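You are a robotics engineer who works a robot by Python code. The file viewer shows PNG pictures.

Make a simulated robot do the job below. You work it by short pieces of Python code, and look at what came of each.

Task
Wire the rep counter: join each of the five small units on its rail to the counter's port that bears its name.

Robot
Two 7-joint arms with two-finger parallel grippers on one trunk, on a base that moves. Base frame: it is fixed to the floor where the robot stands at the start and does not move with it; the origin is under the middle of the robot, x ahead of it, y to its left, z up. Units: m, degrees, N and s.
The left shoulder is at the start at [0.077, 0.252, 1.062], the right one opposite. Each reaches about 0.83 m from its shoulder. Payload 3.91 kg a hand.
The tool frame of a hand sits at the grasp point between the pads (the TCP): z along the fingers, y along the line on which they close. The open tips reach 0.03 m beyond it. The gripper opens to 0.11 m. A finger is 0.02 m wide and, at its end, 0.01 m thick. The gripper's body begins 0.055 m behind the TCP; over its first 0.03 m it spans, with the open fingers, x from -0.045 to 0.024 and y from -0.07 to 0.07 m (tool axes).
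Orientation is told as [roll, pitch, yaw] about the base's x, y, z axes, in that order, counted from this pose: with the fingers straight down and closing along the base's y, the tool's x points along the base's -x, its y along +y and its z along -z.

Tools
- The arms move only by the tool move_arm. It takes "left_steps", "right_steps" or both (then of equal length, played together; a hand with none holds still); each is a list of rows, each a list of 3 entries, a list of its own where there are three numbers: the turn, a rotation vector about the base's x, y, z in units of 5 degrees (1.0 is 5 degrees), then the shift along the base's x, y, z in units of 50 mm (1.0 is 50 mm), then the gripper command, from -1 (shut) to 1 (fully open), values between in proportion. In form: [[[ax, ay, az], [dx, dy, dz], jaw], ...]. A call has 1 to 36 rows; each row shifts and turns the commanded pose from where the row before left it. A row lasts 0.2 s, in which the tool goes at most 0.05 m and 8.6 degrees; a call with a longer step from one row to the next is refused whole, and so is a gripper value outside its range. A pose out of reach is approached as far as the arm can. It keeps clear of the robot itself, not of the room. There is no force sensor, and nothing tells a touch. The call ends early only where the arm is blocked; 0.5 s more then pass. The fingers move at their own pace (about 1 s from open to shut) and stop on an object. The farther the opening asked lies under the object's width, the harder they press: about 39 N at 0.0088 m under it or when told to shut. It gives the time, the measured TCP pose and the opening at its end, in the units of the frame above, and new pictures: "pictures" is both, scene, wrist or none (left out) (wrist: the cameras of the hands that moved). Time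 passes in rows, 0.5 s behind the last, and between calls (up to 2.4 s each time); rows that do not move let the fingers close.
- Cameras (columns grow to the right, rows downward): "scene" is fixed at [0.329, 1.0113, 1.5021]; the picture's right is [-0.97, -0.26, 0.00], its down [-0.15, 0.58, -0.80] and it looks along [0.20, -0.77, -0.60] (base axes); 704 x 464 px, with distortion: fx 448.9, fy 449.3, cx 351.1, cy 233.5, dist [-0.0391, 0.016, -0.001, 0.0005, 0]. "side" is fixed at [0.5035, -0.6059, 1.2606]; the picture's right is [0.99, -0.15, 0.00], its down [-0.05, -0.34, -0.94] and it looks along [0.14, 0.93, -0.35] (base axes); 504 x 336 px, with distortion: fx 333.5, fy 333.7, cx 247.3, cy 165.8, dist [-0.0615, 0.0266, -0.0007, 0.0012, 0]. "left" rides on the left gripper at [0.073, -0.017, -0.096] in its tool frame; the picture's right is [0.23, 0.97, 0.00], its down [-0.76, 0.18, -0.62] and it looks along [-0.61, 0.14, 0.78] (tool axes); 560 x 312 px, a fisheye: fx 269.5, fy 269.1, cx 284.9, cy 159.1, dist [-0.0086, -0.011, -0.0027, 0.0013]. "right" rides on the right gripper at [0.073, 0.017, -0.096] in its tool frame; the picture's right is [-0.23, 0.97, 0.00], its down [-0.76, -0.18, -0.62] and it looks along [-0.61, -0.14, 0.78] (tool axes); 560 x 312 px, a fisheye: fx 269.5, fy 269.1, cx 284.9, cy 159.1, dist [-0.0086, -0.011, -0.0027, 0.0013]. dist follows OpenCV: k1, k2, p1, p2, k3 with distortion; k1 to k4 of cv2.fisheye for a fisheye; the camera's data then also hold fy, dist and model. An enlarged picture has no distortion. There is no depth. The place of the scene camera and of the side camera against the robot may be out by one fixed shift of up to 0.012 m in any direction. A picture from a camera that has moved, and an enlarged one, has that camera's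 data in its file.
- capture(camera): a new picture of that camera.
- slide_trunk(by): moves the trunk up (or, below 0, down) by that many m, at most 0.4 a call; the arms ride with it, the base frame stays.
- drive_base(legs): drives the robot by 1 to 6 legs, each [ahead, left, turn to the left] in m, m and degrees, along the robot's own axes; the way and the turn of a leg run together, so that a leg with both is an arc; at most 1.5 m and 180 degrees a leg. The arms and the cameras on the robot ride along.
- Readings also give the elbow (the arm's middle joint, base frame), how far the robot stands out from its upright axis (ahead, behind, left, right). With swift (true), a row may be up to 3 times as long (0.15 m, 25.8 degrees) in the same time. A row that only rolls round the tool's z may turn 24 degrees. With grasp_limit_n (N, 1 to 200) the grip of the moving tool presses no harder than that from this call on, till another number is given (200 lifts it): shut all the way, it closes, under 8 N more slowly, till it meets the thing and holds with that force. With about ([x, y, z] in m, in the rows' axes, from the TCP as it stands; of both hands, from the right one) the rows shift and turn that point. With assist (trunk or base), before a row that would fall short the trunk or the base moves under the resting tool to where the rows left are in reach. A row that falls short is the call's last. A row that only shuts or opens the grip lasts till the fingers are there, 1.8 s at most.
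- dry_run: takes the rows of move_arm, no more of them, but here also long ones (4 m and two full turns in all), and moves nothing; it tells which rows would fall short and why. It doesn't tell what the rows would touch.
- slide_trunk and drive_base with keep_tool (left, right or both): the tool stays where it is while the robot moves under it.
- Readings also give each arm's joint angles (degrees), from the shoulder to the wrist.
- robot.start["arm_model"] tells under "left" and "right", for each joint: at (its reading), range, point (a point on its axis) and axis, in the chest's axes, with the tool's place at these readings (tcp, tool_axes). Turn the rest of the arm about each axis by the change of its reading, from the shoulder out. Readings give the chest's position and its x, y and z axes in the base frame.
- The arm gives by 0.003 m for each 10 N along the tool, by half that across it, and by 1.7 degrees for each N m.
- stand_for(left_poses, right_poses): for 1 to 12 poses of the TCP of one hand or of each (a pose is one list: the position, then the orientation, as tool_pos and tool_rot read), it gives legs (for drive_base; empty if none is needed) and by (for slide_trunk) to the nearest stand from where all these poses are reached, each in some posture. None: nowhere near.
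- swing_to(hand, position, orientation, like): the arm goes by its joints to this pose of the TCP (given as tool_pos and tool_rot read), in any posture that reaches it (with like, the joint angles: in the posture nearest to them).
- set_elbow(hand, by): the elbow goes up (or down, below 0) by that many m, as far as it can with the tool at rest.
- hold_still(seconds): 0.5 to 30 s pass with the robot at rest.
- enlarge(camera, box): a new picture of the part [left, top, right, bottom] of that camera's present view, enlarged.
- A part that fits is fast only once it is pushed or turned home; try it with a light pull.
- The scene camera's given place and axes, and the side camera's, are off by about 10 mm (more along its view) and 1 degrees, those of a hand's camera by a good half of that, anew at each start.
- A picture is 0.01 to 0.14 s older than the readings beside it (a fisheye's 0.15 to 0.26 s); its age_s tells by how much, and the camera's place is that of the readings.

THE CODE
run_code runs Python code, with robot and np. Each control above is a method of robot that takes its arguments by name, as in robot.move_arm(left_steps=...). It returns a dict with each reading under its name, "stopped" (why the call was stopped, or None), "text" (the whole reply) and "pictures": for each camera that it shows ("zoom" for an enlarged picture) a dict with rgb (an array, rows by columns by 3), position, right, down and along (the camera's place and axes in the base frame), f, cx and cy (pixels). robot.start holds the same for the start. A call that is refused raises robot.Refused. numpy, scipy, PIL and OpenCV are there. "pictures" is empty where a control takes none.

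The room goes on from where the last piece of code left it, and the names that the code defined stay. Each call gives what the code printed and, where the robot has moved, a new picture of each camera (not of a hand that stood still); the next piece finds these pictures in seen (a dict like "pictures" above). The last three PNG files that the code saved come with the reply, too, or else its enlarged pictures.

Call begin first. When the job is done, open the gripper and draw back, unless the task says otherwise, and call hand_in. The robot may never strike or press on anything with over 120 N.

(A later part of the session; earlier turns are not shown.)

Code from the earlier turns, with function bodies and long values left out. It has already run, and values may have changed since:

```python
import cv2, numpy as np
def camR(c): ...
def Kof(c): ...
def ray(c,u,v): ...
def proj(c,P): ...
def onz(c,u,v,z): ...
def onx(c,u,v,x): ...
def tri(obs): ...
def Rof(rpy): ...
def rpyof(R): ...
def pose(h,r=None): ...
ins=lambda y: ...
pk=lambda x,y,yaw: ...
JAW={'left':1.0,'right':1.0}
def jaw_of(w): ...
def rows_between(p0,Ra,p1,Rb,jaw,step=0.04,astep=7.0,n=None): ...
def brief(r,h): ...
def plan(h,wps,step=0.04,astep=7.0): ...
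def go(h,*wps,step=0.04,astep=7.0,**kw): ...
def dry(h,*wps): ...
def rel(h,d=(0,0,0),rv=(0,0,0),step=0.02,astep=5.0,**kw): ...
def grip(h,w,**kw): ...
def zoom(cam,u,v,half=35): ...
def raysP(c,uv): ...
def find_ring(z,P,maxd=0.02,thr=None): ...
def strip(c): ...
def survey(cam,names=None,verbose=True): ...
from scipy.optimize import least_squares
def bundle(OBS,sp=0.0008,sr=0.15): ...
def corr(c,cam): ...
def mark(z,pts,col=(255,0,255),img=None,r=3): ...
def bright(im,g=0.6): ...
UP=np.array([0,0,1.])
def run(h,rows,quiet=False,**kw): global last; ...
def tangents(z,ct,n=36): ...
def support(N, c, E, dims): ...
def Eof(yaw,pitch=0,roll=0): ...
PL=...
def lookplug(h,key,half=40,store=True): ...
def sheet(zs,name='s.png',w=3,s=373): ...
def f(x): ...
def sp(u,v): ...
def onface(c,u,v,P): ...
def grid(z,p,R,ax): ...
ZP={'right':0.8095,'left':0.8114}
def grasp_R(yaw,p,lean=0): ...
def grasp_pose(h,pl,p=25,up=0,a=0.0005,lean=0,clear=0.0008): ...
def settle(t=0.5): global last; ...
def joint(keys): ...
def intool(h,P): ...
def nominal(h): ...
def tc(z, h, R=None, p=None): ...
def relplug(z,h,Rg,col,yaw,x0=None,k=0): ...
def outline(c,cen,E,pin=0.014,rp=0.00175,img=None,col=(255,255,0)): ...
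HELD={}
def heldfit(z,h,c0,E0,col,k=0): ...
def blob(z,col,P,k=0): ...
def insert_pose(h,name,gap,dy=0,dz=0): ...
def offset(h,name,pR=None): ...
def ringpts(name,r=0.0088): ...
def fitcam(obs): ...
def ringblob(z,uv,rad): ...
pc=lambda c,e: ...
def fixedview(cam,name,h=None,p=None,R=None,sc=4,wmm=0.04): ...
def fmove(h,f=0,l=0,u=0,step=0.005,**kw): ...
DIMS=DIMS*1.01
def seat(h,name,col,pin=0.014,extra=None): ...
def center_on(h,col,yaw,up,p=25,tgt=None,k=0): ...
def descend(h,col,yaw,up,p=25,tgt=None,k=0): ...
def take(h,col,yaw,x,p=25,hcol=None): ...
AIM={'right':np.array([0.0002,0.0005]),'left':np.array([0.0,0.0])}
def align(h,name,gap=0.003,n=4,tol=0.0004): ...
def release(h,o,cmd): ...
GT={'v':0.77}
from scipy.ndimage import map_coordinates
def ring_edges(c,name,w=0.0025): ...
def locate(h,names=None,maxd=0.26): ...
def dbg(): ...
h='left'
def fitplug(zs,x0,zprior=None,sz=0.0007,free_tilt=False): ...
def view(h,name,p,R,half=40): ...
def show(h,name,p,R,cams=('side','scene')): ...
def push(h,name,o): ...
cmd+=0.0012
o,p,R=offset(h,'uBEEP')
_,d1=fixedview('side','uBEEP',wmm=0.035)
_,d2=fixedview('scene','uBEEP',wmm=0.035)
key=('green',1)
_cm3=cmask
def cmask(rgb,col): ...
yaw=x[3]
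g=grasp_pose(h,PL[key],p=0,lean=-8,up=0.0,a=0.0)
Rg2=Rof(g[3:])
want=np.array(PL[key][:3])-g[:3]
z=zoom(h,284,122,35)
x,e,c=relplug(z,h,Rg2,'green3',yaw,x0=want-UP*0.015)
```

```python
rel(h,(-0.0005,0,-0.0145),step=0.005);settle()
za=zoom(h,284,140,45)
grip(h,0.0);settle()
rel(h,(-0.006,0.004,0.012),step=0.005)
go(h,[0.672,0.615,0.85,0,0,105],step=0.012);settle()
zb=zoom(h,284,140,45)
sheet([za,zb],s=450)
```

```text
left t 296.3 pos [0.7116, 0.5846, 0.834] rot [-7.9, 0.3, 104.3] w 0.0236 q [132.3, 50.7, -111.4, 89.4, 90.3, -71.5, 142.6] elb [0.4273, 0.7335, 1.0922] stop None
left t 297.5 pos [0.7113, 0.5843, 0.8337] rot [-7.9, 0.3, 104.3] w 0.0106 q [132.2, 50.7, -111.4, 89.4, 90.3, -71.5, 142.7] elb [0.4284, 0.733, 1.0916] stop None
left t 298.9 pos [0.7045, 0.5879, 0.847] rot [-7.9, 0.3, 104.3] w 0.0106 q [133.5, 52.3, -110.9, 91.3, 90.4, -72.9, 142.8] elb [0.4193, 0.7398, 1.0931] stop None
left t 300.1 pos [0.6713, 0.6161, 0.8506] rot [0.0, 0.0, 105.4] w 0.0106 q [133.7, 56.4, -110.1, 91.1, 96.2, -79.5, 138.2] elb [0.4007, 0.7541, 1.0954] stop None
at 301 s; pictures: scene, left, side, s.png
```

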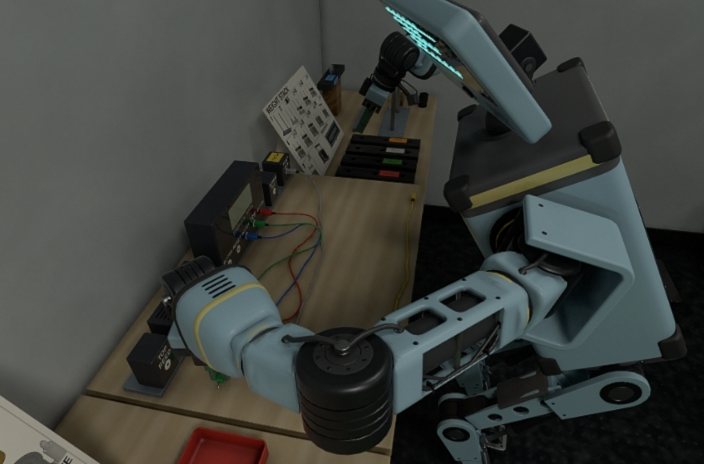

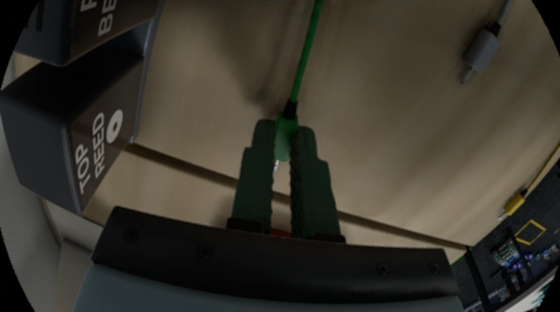

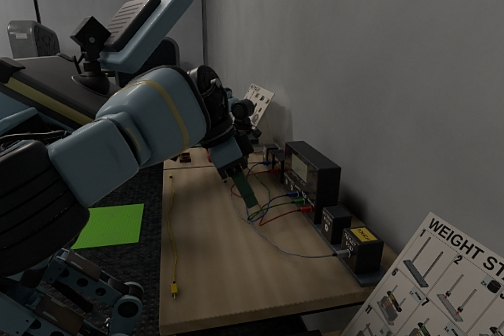

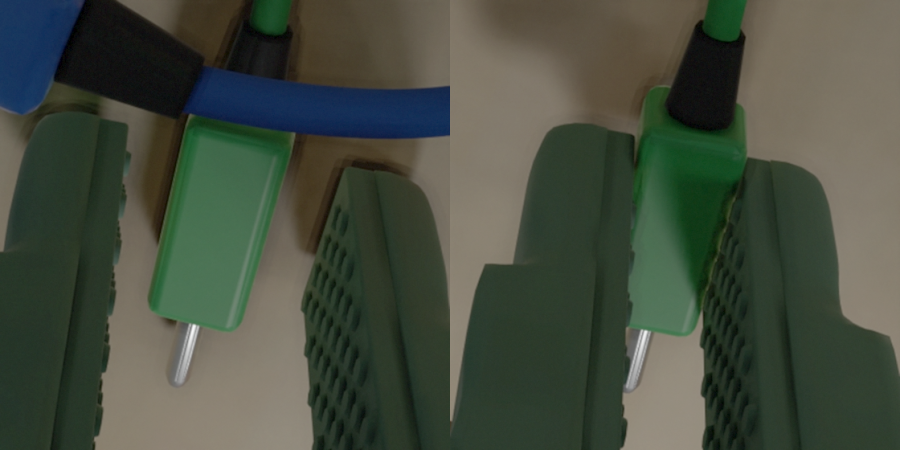

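```python
rel(h,(0,0,-0.0155),step=0.006);settle()
grip(h,0.028);settle()
rel(h,(0,0,0.025),step=0.01);settle()
PL[key]=[0.671,0.617,0.8085,105]
def lookplug2(h,key,col,half=35):
    c=corr(robot.capture(camera=h)['pictures'][h],h);P=np.array(PL[key][:3]);u,v=proj(c,P)
    z=corr(zoom(h,u,v,half),h);z['ct']=blob(z,col,P);return z
z=lookplug2(h,key,'green3');x,e=fitplug([z],PL[key],ZP[h],free_tilt=True);print(x,e)
PL[key]=[*x[:2],0.8085,x[3]];yaw=x[3]
go(h,grasp_pose(h,PL[key],up=0.02),astep=5);settle()
d,x,c=center_on(h,'green3',yaw,0.02);d,x,c1=center_on(h,'green',yaw,0.02)
sheet([z,c,c1],s=450)
```

```text
left t 301.5 pos [0.6713, 0.6154, 0.8349] rot [0.0, -0.1, 105.4] w 0.0106 q [132.0, 56.2, -110.3, 90.8, 95.3, -77.9, 138.4] elb [0.4049, 0.7526, 1.087] stop None
left t 302.7 pos [0.6721, 0.6148, 0.8333] rot [0.0, 0.0, 105.4] w 0.0278 q [131.9, 56.2, -110.3, 90.9, 95.2, -77.7, 138.4] elb [0.4063, 0.7558, 1.0863] stop None
left t 304.2 pos [0.671, 0.6157, 0.8585] rot [-0.1, 0.0, 105.4] w 0.0278 q [133.9, 56.7, -108.8, 91.3, 96.1, -80.9, 138.3] elb [0.4027, 0.7548, 1.0949] stop None
[  0.6719   0.6161   0.8087 105.0884  -1.4052  -0.316 ] 0.44033198794399747
left t 306.3 pos [0.6737, 0.6048, 0.8522] rot [-0.2, -25.3, 105.0] w 0.0278 q [134.8, 43.0, -116.0, 88.2, 86.4, -94.4, 147.8] elb [0.4549, 0.6992, 1.1086] stop None
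 plug rel mm [ -3.44   0.81 -20.92] dyaw 0.41 rms 0.51
 plug rel mm [ -4.     0.74 -20.44] dyaw 0.29 rms 0.41
at 307 s; pictures: scene, left, side, s.png
```

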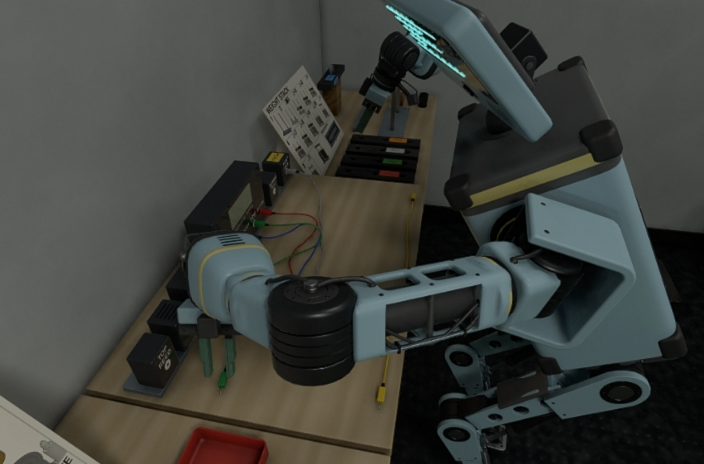

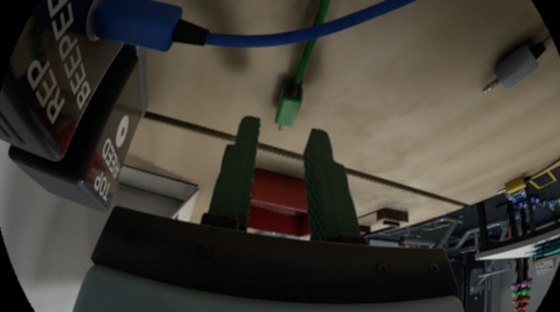

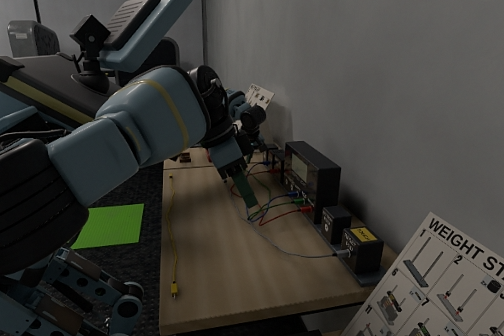

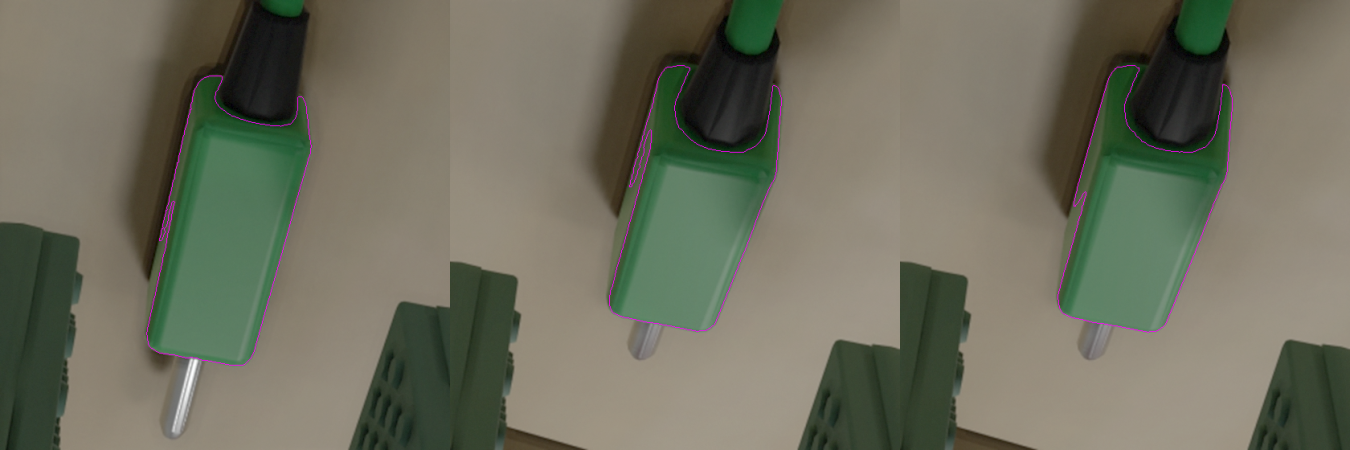

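```python
x,c=descend(h,'green',yaw,0.02);print(pose(h)[0])
i0=outline(c,x[:3],Eof(x[3]))
sheet([c,i0],s=450)
```

```text
plug rel mm [ -4.09   0.72 -20.39] dyaw 0.3 rms 0.37
 plug rel mm [ 1.19  0.37 -3.1 ] dyaw 0.2 rms 0.68
 plug rel mm [ 0.54  0.32 -0.27] dyaw 0.06 rms 0.73
[0.6755 0.6025 0.8339]
at 310 s; pictures: scene, left, side, s.png
```

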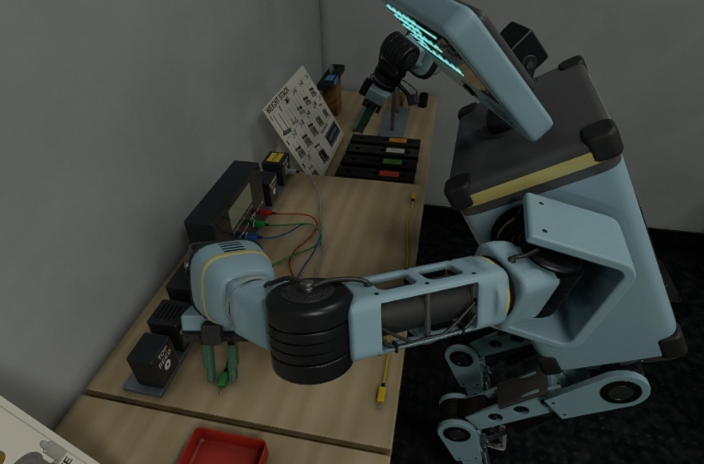

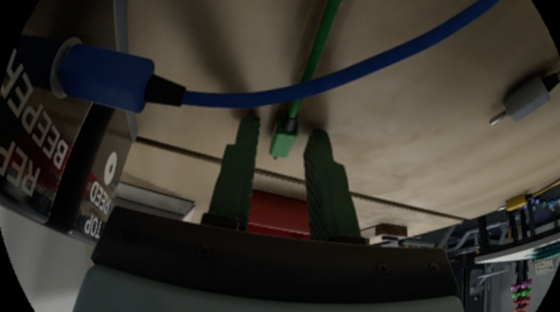

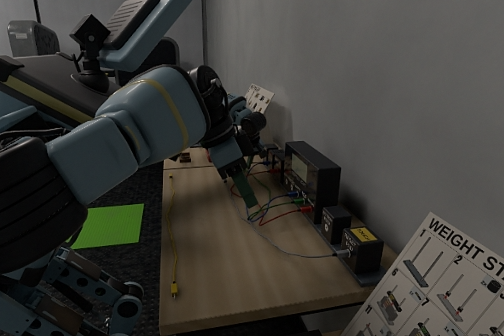

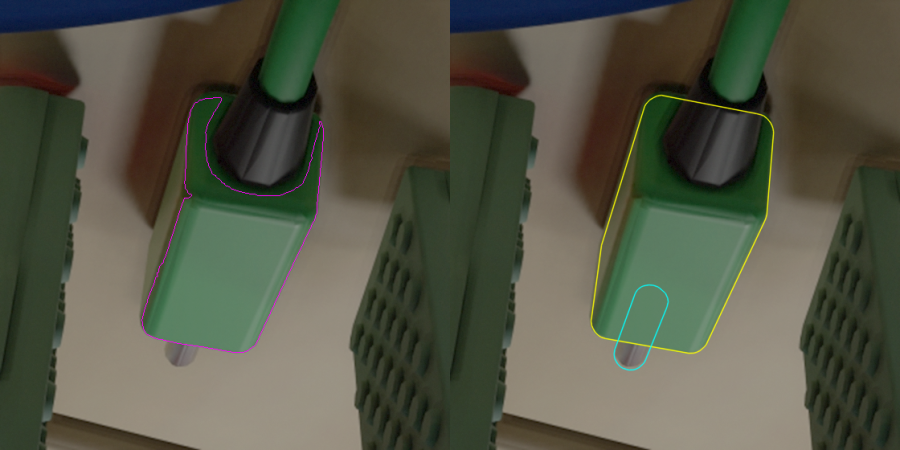

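```python
z,c2,E2,i1,i2=take(h,'green',yaw,x,hcol='green2')
go(h,[0.66,0.61,0.875,0,-25,70],[0.66,0.625,0.878,0,-25,25],step=0.015,astep=5);settle()
zo=robot.enlarge(camera='scene',box=[190,180,370,330])['pictures']['zoom']
sheet([i1,zo],s=560)
```

```text
left t 310.5 pos [0.6756, 0.6025, 0.834] rot [0.0, -25.2, 105.0] w 0.0107 q [133.0, 42.0, -117.4, 87.4, 85.9, -91.9, 148.7] elb [0.4594, 0.6946, 1.1015] stop None
left t 312.2 pos [0.6756, 0.6011, 0.8726] rot [0.0, -25.1, 105.0] w 0.0106 q [136.4, 42.9, -115.2, 88.5, 87.6, -96.4, 147.6] elb [0.4542, 0.6996, 1.1191] stop None
matmul: Input operand 0 does not have enough dimensions (has 0, gufunc core with signature (n?,k),(k,m?)->(n?,m?) requires 1)
left t 316.7 pos [0.6586, 0.6264, 0.8777] rot [0.3, -25.2, 24.7] w 0.011 q [145.5, 65.0, -120.0, 113.5, 70.2, -71.1, 76.9] elb [0.355, 0.7862, 1.1117] stop None
at 317 s; pictures: scene, left, side, s.png
```

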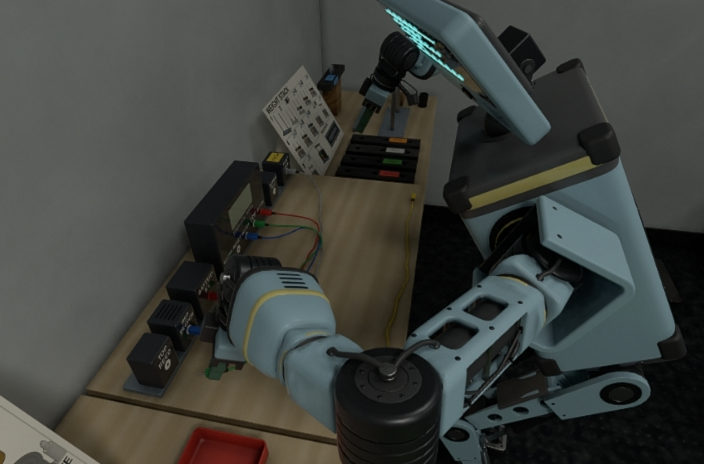

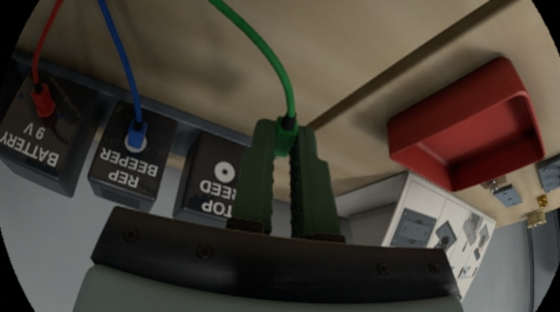

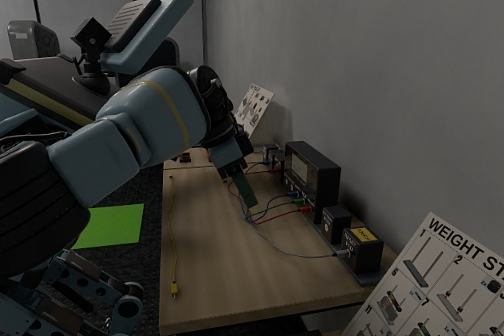

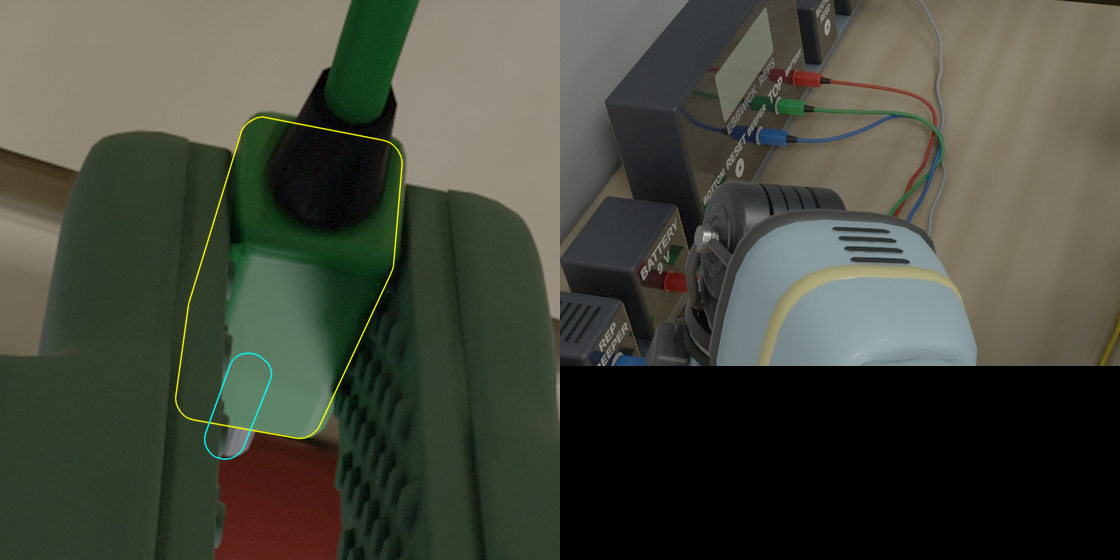

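```python
HELD[h]['c'][1]=0.0004;AIM['left']=np.array([0,0.0002])
go(h,insert_pose(h,'uTOP',0.03,dz=0.004),insert_pose(h,'uTOP',0.010),step=0.012,astep=5);settle()
o,p,R=align(h,'uTOP',n=5,tol=0.0004);z=show(h,'uTOP',p,R)
```

```text
left t 319.0 pos [0.7126, 0.6292, 0.8693] rot [-0.1, -24.7, 3.4] w 0.0106 q [143.7, 61.7, -120.2, 100.7, 79.9, -58.6, 45.7] elb [0.374, 0.7753, 1.1063] stop None
 rings {'uBATT': 31, 'uBEEP': 45, 'uTOP': 28} corr mm [ 1.8  0.2 -1.1] dr 0.01 mad 0.01
 tip-socket mm (fwd,left,up) [-5.92 -1.65 -2.25] axis yaw,pitch [-0.1  -0.26]
 rings {'uBATT': 29, 'uBEEP': 46, 'uTOP': 22} corr mm [ 0.3 -0.8  0.2] dr 0.01 mad 0.01
 tip-socket mm (fwd,left,up) [-3.72  0.36  0.14] axis yaw,pitch [-0.08 -0.28]
at 321 s; pictures: scene, left, side, s.png
```

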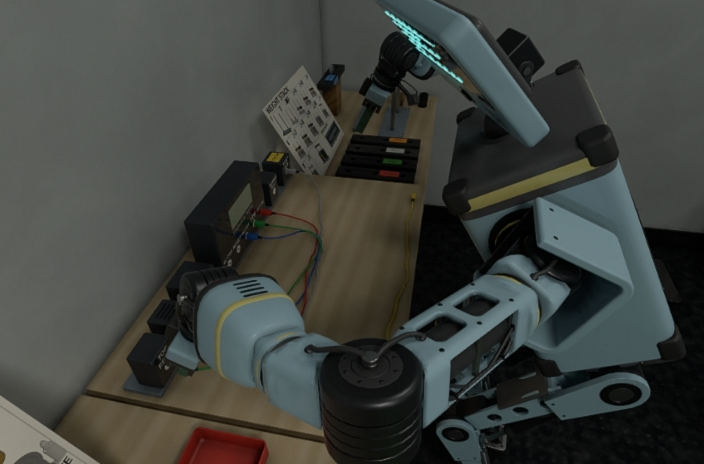

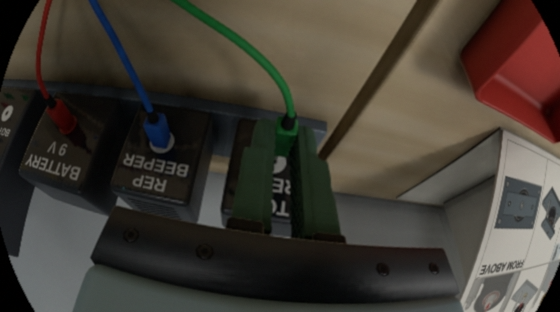

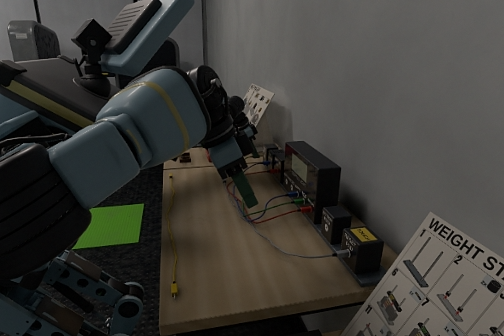

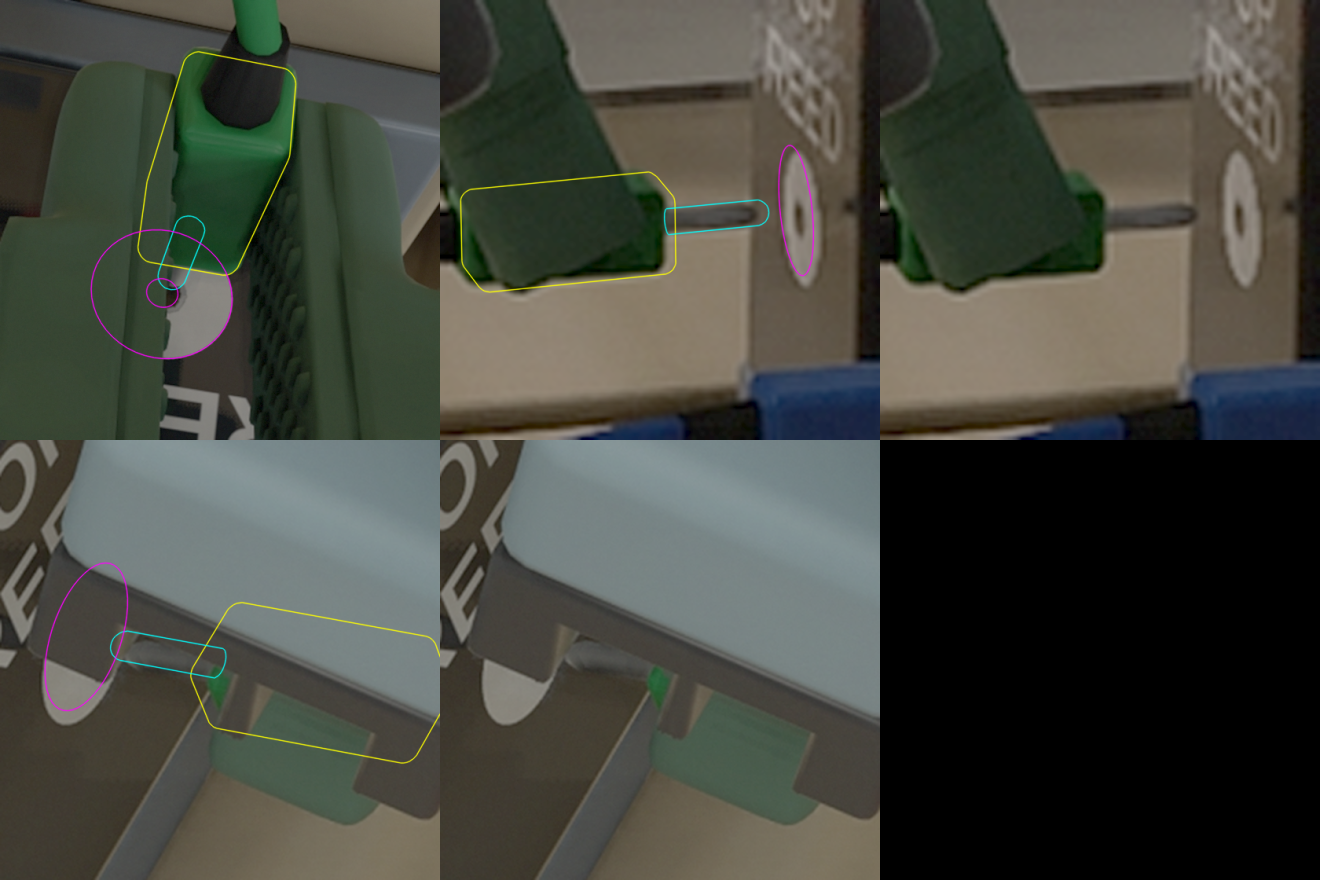

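```python
def slide_held(h,dd):
    t=tc(dict(f=1),h);v=HELD[h]['c']-t['position'];HELD[h]['c']=HELD[h]['c']+v/np.linalg.norm(v)*dd
slide_held(h,-0.0024);HELD[h]['c'][1]+=0.0001;AIM['left']=np.array([0,0.0]);print(HELD[h]['c'])
o,p,R=align(h,'uTOP',n=5,tol=0.0004);z=show(h,'uTOP',p,R,cams=('side',))
```

```text
[-0.0003  0.0002  0.0255]
 rings {'uBATT': 26, 'uBEEP': 45, 'uTOP': 22} corr mm [ 0.3 -0.8  0.2] dr 0.01 mad 0.01
 tip-socket mm (fwd,left,up) [-5.74  0.18  1.4 ] axis yaw,pitch [-0.08 -0.28]
 rings {'uBATT': 35, 'uBEEP': 46, 'uTOP': 22} corr mm [ 0.4 -1.8 -0.6] dr 0.02 mad 0.02
 tip-socket mm (fwd,left,up) [-3.85  0.48  0.35] axis yaw,pitch [-0.09 -0.29]
 rings {'uBATT': 24, 'uBEEP': 46, 'uTOP': 22} corr mm [ 0.5 -1.1 -0.1] dr 0.02 mad 0.02
 tip-socket mm (fwd,left,up) [-2.85 -0.46  0.35] axis yaw,pitch [-0.04 -0.26]
 rings {'uBATT': 35, 'uBEEP': 46, 'uTOP': 23} corr mm [ 0.9 -0.1  0.7] dr 0.01 mad 0.02
 tip-socket mm (fwd,left,up) [-3.05  0.57 -0.83] axis yaw,pitch [-0.   -0.29]
 rings {'uBATT': 24, 'uBEEP': 46, 'uTOP': 24} corr mm [ 0.6 -0.5 -1.3] dr 0.01 mad 0.02
 tip-socket mm (fwd,left,up) [-2.78 -0.51  0.12] axis yaw,pitch [-0.04 -0.25]
at 325 s; pictures: scene, left, side, s.png
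```

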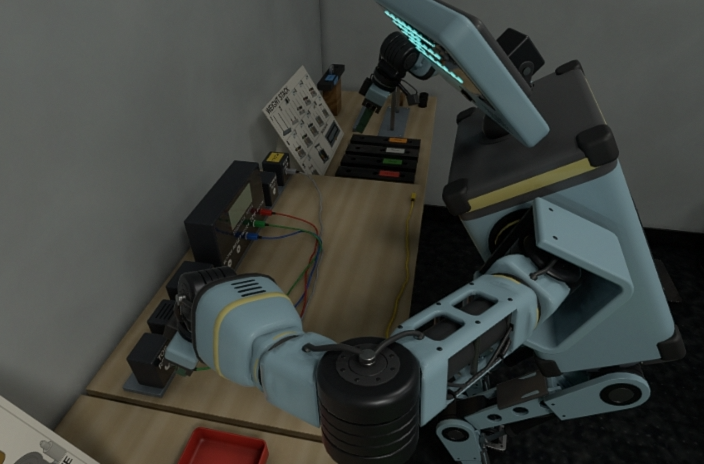

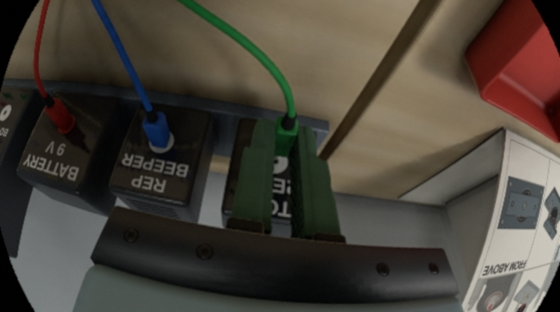

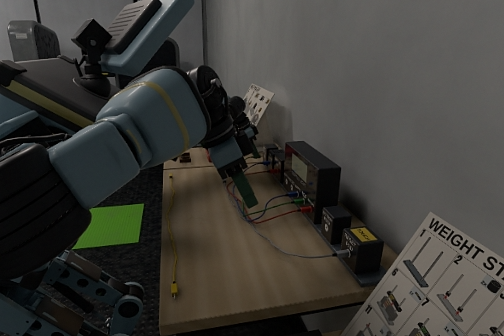

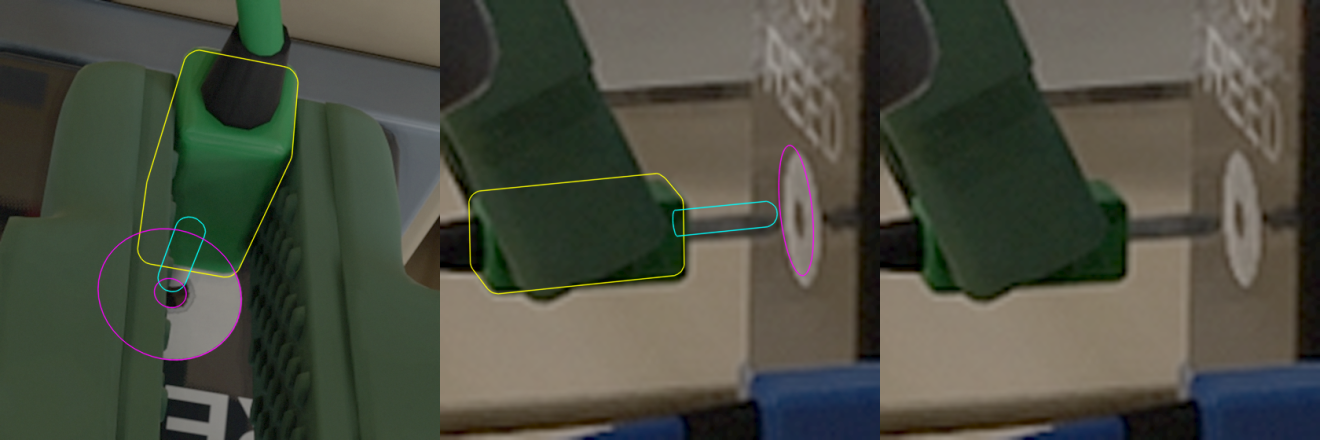

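```python
o,p,R,cmd=push(h,'uTOP',o)
z=show(h,'uTOP',p,R,cams=('side',))
```

```text
rings {'uBATT': 21, 'uBEEP': 46, 'uTOP': 15} corr mm [ 0.9 -0.6 -0.5] dr 0.01 mad 0.02
 tip-socket mm (fwd,left,up) [ 3.12 -0.09  0.53] axis yaw,pitch [ 0.01 -0.39]
 rings {'uBATT': 34, 'uBEEP': 46} corr mm [ 0.8 -1.  -0.4] dr 0.02 mad 0.01
 tip-socket mm (fwd,left,up) [ 6.97 -0.01  0.55] axis yaw,pitch [ 0.07 -0.38]
  cmd 7.5
 rings {'uBATT': 30, 'uBEEP': 46} corr mm [ 1.8 -0.1 -0.4] dr 0.02 mad 0.02
 tip-socket mm (fwd,left,up) [ 8.86 -0.15  0.28] axis yaw,pitch [ 0.02 -0.78]
  cmd 11.5
 rings {'uBATT': 33, 'uBEEP': 46} corr mm [ 0.8 -0.5 -0.5] dr 0.03 mad 0.02
 tip-socket mm (fwd,left,up) [ 9.25 -0.06  0.38] axis yaw,pitch [ 0.03 -0.95]
  cmd 14.0
 rings {'uBATT': 26, 'uBEEP': 45} corr mm [ 1.1 -0.8  0.3] dr 0.02 mad 0.01
 tip-socket mm (fwd,left,up) [12.56 -0.13  0.2 ] axis yaw,pitch [ 0.09 -1.01]
  cmd 16.5
 rings {'uBATT': 27, 'uBEEP': 46} corr mm [ 0.3 -0.5 -0.8] dr 0.02 mad 0.01
 tip-socket mm (fwd,left,up) [13.58  0.01  0.41] axis yaw,pitch [ 0.03 -1.06]
  cmd 19.0
 rings {'uBATT': 20, 'uBEEP': 46} corr mm [ 0.3 -0.3  1. ] dr 0.01 mad 0.01
 tip-socket mm (fwd,left,up) [14.14 -0.2   0.  ] axis yaw,pitch [-0.13 -1.33]
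  cmd 21.5
at 333 s; pictures: scene, left, side, s.png
```

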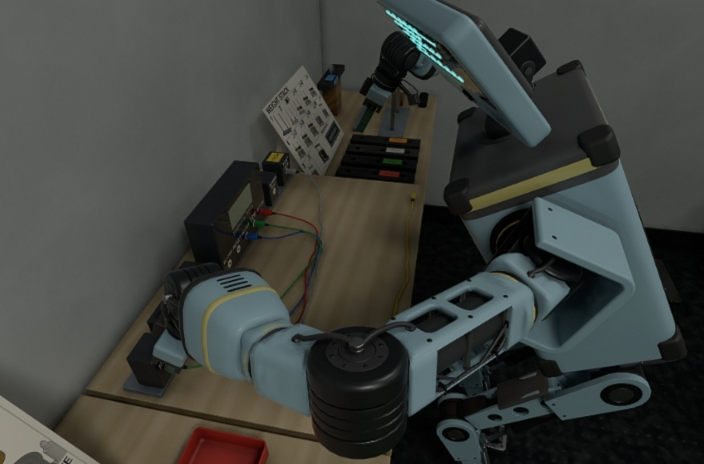

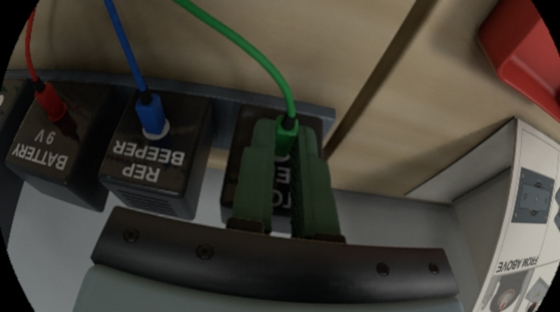

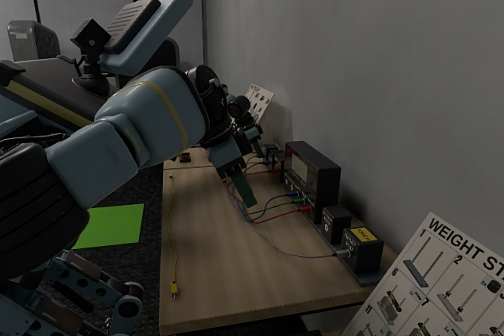

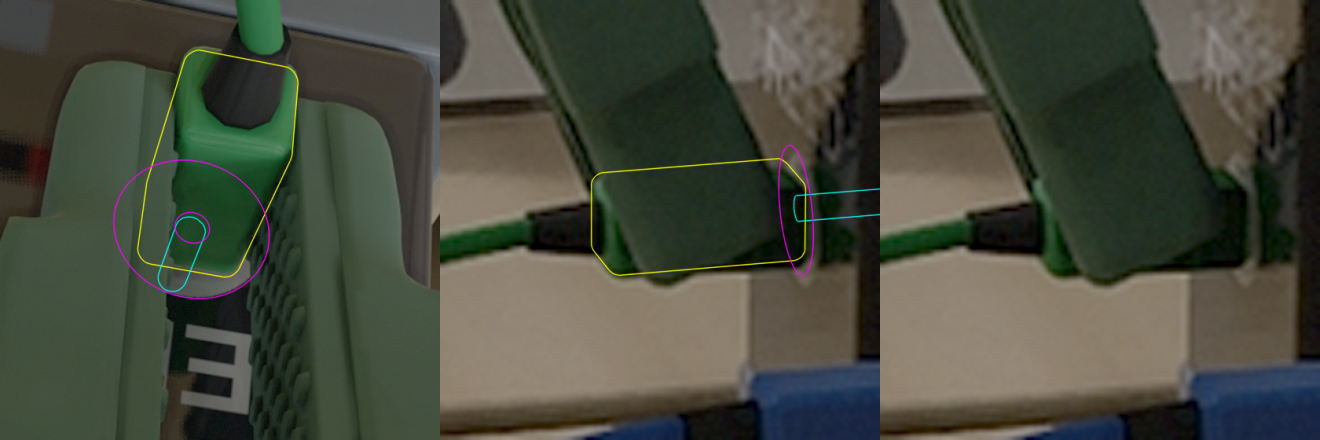

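```python
release(h,o,cmd)
_,d1=fixedview('side','uTOP',wmm=0.035);_,d2=fixedview('scene','uTOP',wmm=0.035)
key=('grey',1);PL[key]=[0.589,0.502,0.8085,94]
go(h,[0.69,0.62,0.97,0,-25,3.6],[0.62,0.54,0.98,0,-10,50],[0.59,0.47,0.95,0,0,90]);settle()
z=robot.enlarge(camera=h,box=[170,0,400,200])['pictures']['zoom']
sheet([d1,d2,z],s=480)
```

```text
left t 335.1 pos [0.7353, 0.6333, 0.8723] rot [-0.5, -24.5, 3.8] w 0.0278 q [141.5, 58.8, -118.2, 94.4, 82.8, -58.1, 42.0] elb [0.3863, 0.7623, 1.1036] stop None
left t 336.8 pos [0.7277, 0.6317, 0.9223] rot [-0.5, -24.5, 3.8] w 0.0278 q [145.6, 60.2, -115.8, 96.0, 85.4, -63.9, 40.6] elb [0.3744, 0.7664, 1.1236] stop None
left t 340.7 pos [0.5897, 0.4701, 0.9494] rot [0.5, -0.4, 90.0] w 0.0278 q [149.3, 48.1, -110.1, 113.3, 106.9, -84.3, 150.8] elb [0.4146, 0.7207, 1.1642] stop None
at 341 s; pictures: scene, left, side, s.png
```

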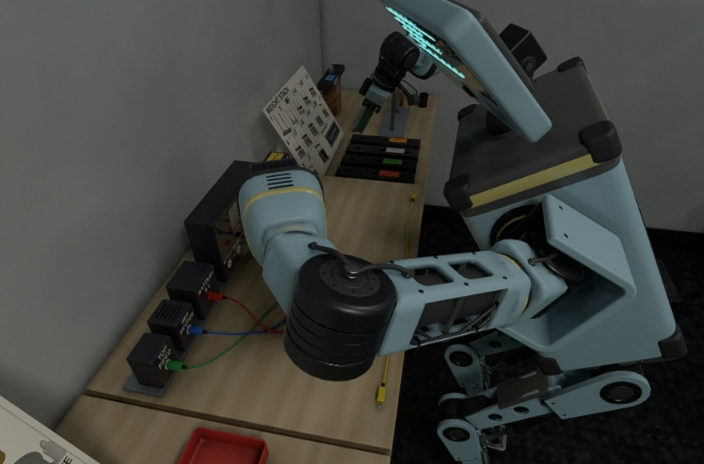

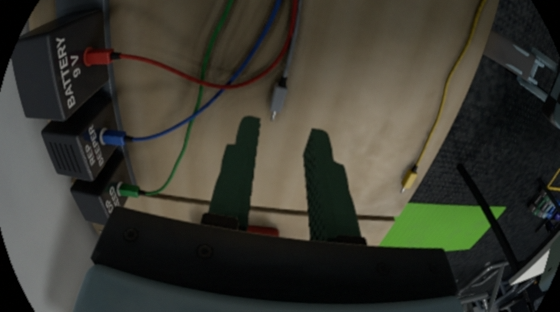

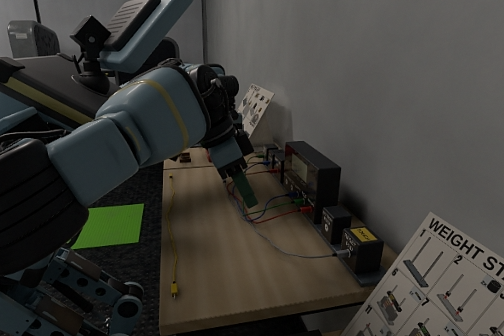

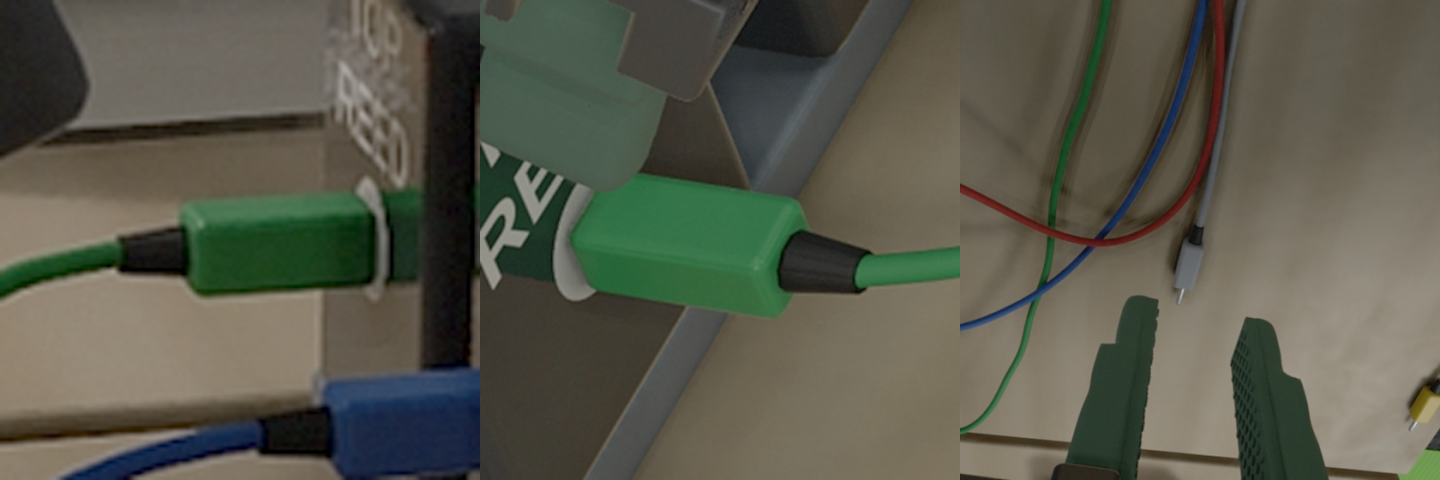

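```python
JAW[h]=jaw_of(0.025)
PL[key]=[*onz(corr(seen['left'],'left'),279,99,0.8085),94];print(PL[key])
go(h,grasp_pose(h,PL[key],up=0.05),astep=5);settle()
z=lookplug2(h,key,'grey');x,e=fitplug([z],PL[key],ZP[h]);print(x,e)
PL[key]=[*x[:2],0.8085,x[3]];yaw=x[3]
go(h,grasp_pose(h,PL[key],up=0.02),step=0.012);settle()
d,x,c=center_on(h,'grey',yaw,0.02)
sheet([z,c,outline(c,x[:3],Eof(x[3]))],s=450)
```

```text
[np.float64(0.5858982679288172), np.float64(0.5022591534706929), np.float64(0.8085), 94]
left t 342.9 pos [0.5868, 0.4909, 0.8824] rot [-0.4, -25.0, 94.5] w 0.0247 q [146.8, 36.0, -121.4, 113.3, 95.4, -92.0, 165.0] elb [0.4608, 0.6664, 1.1628] stop None
[ 0.5923  0.459   0.8451 69.8361  0.0005  0.0014] 11.52403097087342
left t 344.8 pos [0.5869, 0.4471, 0.8513] rot [0.1, -25.1, 69.4] w 0.0247 q [143.7, 30.5, -121.6, 117.5, 85.4, -86.1, 152.6] elb [0.4818, 0.6397, 1.1544] stop None
Traceback (most recent call last):
  File "code40", line 6, in center_on
    z=zoom(h,u,v,35);x,e,c=relplug(z,h,R,col,yaw,x0=want-UP*up,k=k)
                           ~~~~~~~^^^^^^^^^^^^^^^^^^^^^^^^^^^^^^^^^
  File "code21", line 26, in relplug
    c['ct']=blob(c,col,P,k);x,e=fitplug([c],[*P,yaw]);return x,e,c
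                                ~~~~~~~^^^^^^^^^^^^^^
  File "code60", line 3, in fitplug
    T=[tangents(z,z['ct'],72) for z in zs]
       ~~~~~~~~^^^^^^^^^^^^^^
  File "code15", line 27, in tangents
    e=np.array([np.cos(a),np.sin(a)]);s=(ct@e).max()+0.5
                                         ~~^~
ValueError: matmul: Input operand 0 does not have enough dimensions (has 0, gufunc core with signature (n?,k),(k,m?)->(n?,m?) requires 1)
at 345 s; pictures: scene, left, side, 1341_zoom.png, 1345_zoom.png
```

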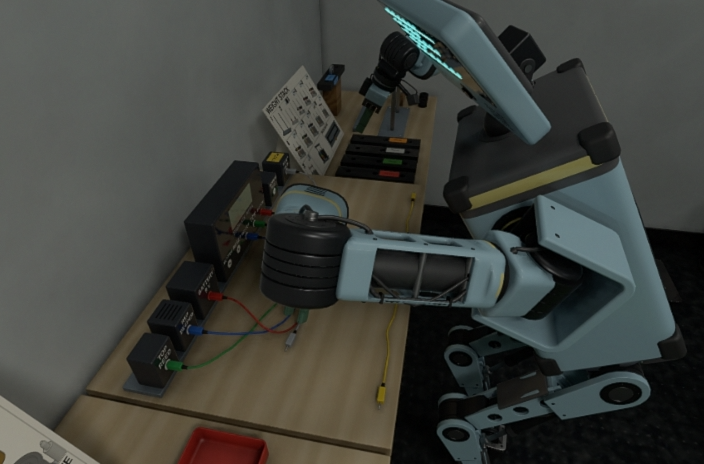

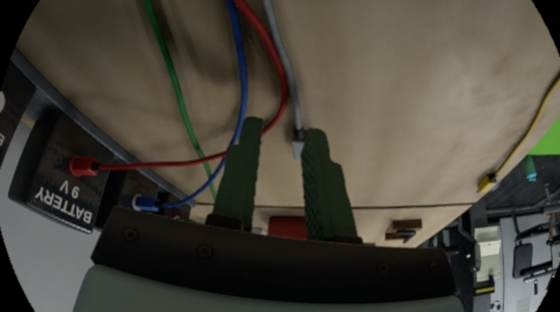

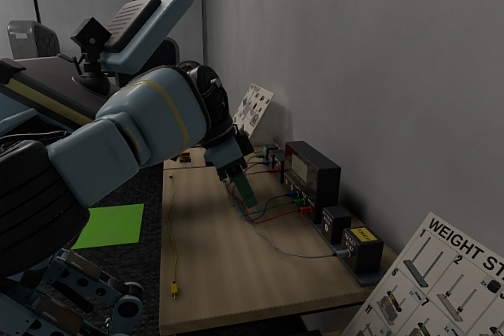

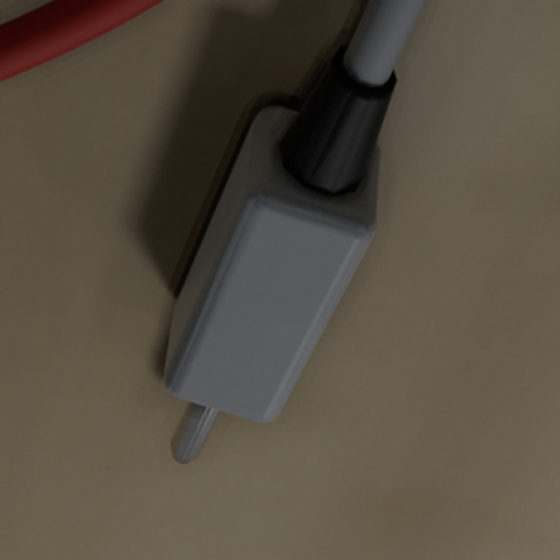

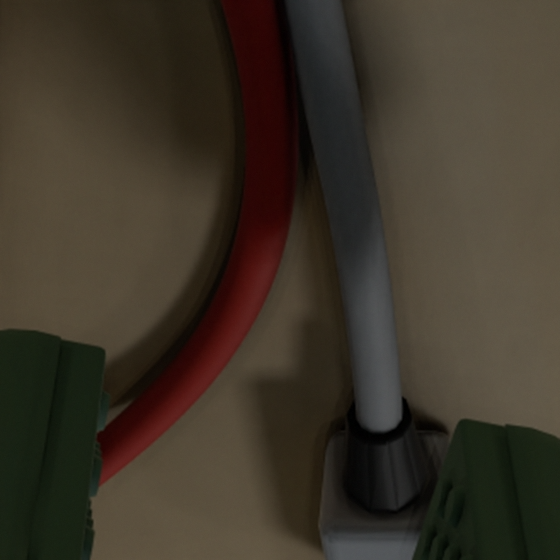

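```python
print(z['rgb'][300,290],z['rgb'][300,450],z['rgb'][130,270],z['rgb'][260,215],z['rgb'][480,150])
PL[key]=[0.586,0.5023,0.8085,92]
rel(h,(0,0,0.03),step=0.015)
go(h,grasp_pose(h,PL[key],up=0.045),astep=5);settle()
GT['v']=0.86
z=lookplug2(h,key,'grey');x,e=fitplug([z],PL[key],ZP[h]);print(x,e)
sheet([z,outline(z,x[:3],Eof(x[3]))],s=450)
```

```text
[88 91 94] [102  93  76] [42 39 35] [53 51 46] [108  98  81]
left t 346.0 pos [0.5882, 0.4491, 0.8817] rot [0.0, -25.0, 69.5] w 0.0247 q [146.6, 31.9, -119.3, 118.0, 88.6, -88.7, 150.6] elb [0.4743, 0.6462, 1.1684] stop None
left t 347.5 pos [0.5857, 0.4899, 0.878] rot [-0.1, -25.1, 92.3] w 0.0247 q [146.0, 36.3, -121.2, 113.9, 94.0, -91.6, 163.5] elb [0.4612, 0.6688, 1.159] stop None
[ 0.5837  0.5278  0.7857 79.5823  0.0038  0.002 ] 5.00948390481423
at 348 s; pictures: scene, left, side, s.png
```

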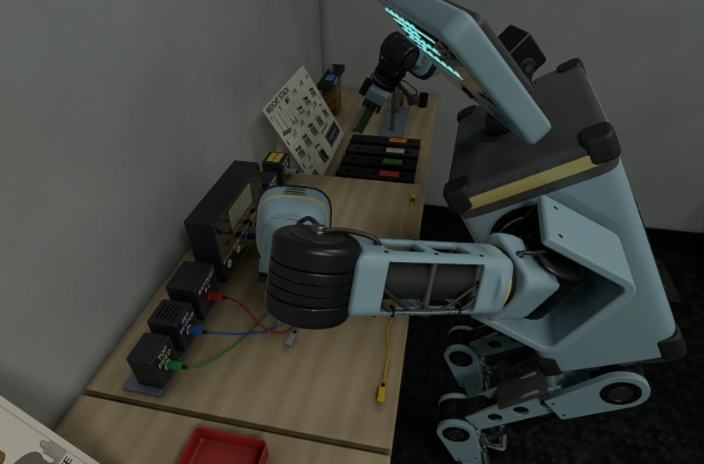

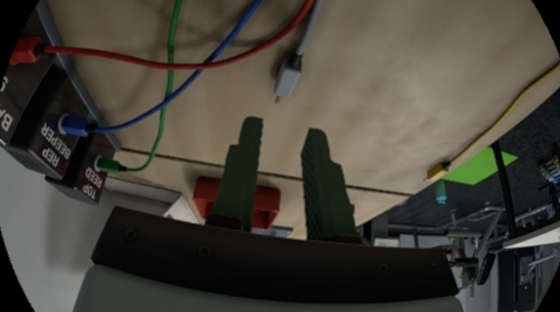

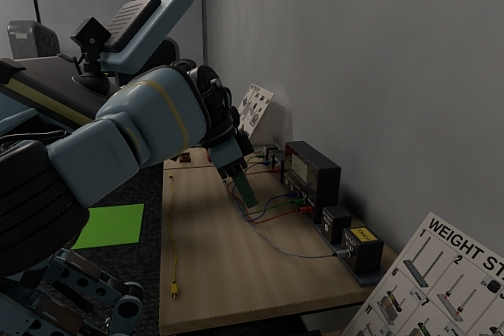

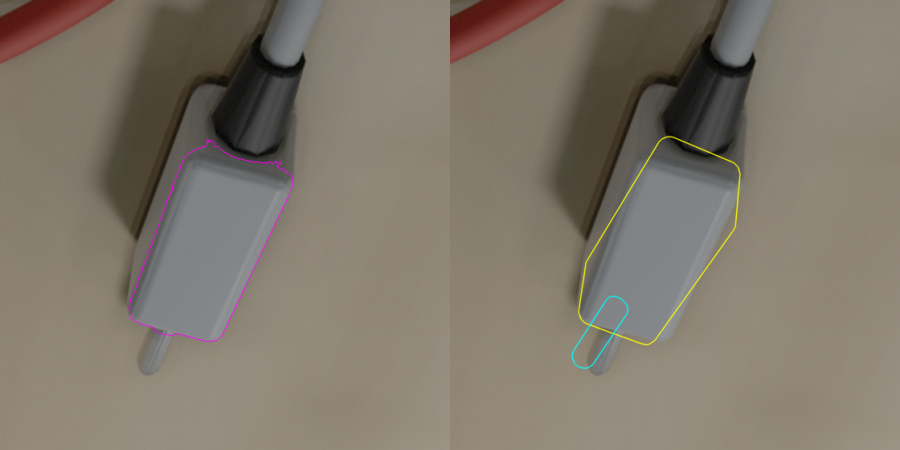

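```python
_u=np.random.default_rng(0).normal(size=(1500,3));_u/=np.linalg.norm(_u,axis=1)[:,None]
def edge_tangents(c,cen,E,w,skip=None):
    im=cv2.GaussianBlur(c['rgb'],(0,0),1.0).astype(np.float32);im=np.sqrt(im+4)
    uv=proj(c,cen+(np.sign(_u)*(DIMS[:3]-DIMS[3])+_u*DIMS[3])@E.T)
    H=cv2.convexHull(uv.astype(np.float32))[:,0,:].astype(float);ce=H.mean(0)
    H=np.vstack([H,H[:1]]);L=np.r_[0,np.cumsum(np.linalg.norm(np.diff(H,axis=0),axis=1))]
    at=lambda s:np.array([np.interp(s%L[-1],L,H[:,0]),np.interp(s%L[-1],L,H[:,1])])
    def cone(x0,x1,r0,r1):
        a=np.arange(16)*np.pi/8;P=np.vstack([np.c_[np.full(16,x),r*np.cos(a),r*np.sin(a)] for x,r in((x0,r0),(x1,r1))])
        return cv2.convexHull(proj(c,cen+P@E.T).astype(np.float32))
    ex=[cone(-DIMS[0],-DIMS[0]-0.012,0.0046,0.0035),cone(DIMS[0],DIMS[0]+0.014,0.003,0.003)]
    T=[];pts=[]
    for s in np.linspace(0,L[-1],110,endpoint=False):
        q=at(s);t=at(s+3)-at(s-3);t/=np.linalg.norm(t);n=np.array([t[1],-t[0]]);n*=np.sign(n@(q-ce))
        if any(cv2.pointPolygonTest(e_,(float(q[0]),float(q[1])),True)>-3 for e_ in ex): continue
        if skip and skip(q,n): continue
        ss=np.arange(-w-2,w+2.1,0.5);pr=0
        for k in(-3,0,3):
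            P=q+k*t+ss[:,None]*n;pr=pr+np.array([map_coordinates(im[...,i],[P[:,1],P[:,0]],order=1,mode='nearest') for i in range(3)]).T/3
        d=pr[4:]-pr[:-4];m=d.mean(1,keepdims=True);g=np.sqrt((m[:,0]**2)*3+9*((d-m)**2).sum(1));i=int(np.argmax(g))
        if g[i]<0.35 or i==0 or i==len(g)-1: continue
        e=q+ss[i+2]*n;pts.append(e)
        N=np.array([n[0]*c['f'],n[1]*c['f'],n@[c['cx'],c['cy']]-n@e]);N=camR(c).T@N;N/=np.linalg.norm(N);T.append((N,N@c['position']))
    return T,np.array(pts)
def edgefit(c,x0,ws=(22,14,8,5,4),zprior=None):
    x=np.array([*x0[:3],x0[3]/1000])
    for w in ws:
        T,pts=edge_tangents(c,x[:3],Eof(x[3]*1000),w);x1=x.copy()
        f=lambda x:np.r_[[(support(N,x[:3],Eof(x[3]*1000),DIMS)-d)/(0.00012 if w<10 else 0.0003) for N,d in T],(x[:3]-x1[:3])/0.003,[] if zprior is None else [(x[2]-zprior)/0.0005]]
        s=least_squares(f,x,loss='cauchy',x_scale=0.001);x=s.x
    c['pts']=pts
    return np.array([*x[:3],x[3]*1000,0,0]),np.median(np.abs(s.fun))*0.12
def outl(c,x,**kw):
    im=outline(c,x[:3],Eof(x[3]),**kw)
    for q in c.get('pts',[]): cv2.circle(im,(int(round(q[0])),int(round(q[1]))),2,(255,0,255),-1)
    return im
P0=onz(z,215*560/450,215*560/450,0.8085)
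x,e=edgefit(z,[*P0,90]);print(P0,x,e)
sheet([outl(z,x)],s=560)
```

```text
[0.5878 0.4992 0.8085] [ 0.5884  0.5     0.8087 87.5984  0.      0.    ] 0.028739139195488313
at 348 s; pictures: s.png
```

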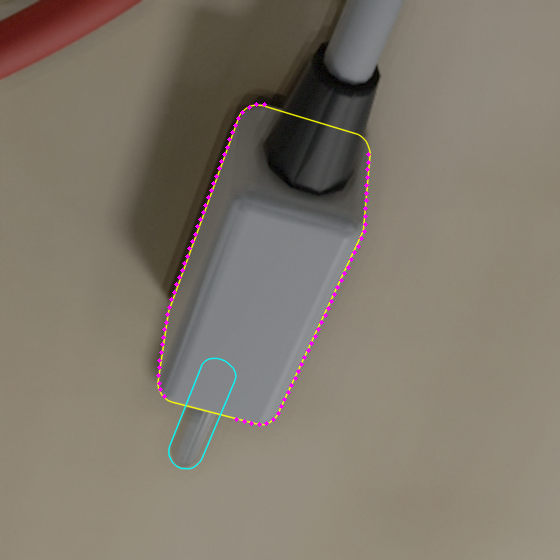

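```python
def relplug(z,h,Rg,col,yaw,x0=None,k=0):
    c=tc(z,h,Rg);best=None;E=Eof(yaw)
    for dl in(0,-0.0015,0.0015):
        for du in(0,-0.002,0.002):
            try: x,e=edgefit(c,[*(x0+E[:,1]*dl+UP*du),yaw])
            except Exception: continue
            sc=e+ (0.2 if len(c['pts'])<45 else 0)
            if best is None or sc<best[0]: best=(sc,x,c['pts'])
            if sc<0.04: break
        if best and best[0]<0.04: break
    c['pts']=best[2];assert best[0]<0.08,best[0]
    return best[1],best[0],c
PL[key]=[*x[:2],0.8085,x[3]];yaw=x[3]
go(h,grasp_pose(h,PL[key],up=0.02),step=0.012);settle()
x,c=descend(h,'grey',yaw,0.02);print(pose(h)[0])
sheet([outl(c,x)],s=500)
```

```text
left t 349.0 pos [0.5885, 0.4903, 0.851] rot [-0.1, -25.0, 87.8] w 0.0247 q [143.0, 35.5, -123.0, 114.1, 89.4, -88.4, 161.5] elb [0.4686, 0.6633, 1.1505] stop None
 plug rel mm [ -3.92   1.51 -17.72] dyaw -0.2 rms 0.03
 plug rel mm [ 0.2   0.08 -3.82] dyaw -0.4 rms 0.04
 plug rel mm [-0.26  0.96  0.01] dyaw -0.42 rms 0.03
[0.5881 0.486  0.833 ]
at 353 s; pictures: scene, left, side, s.png
```

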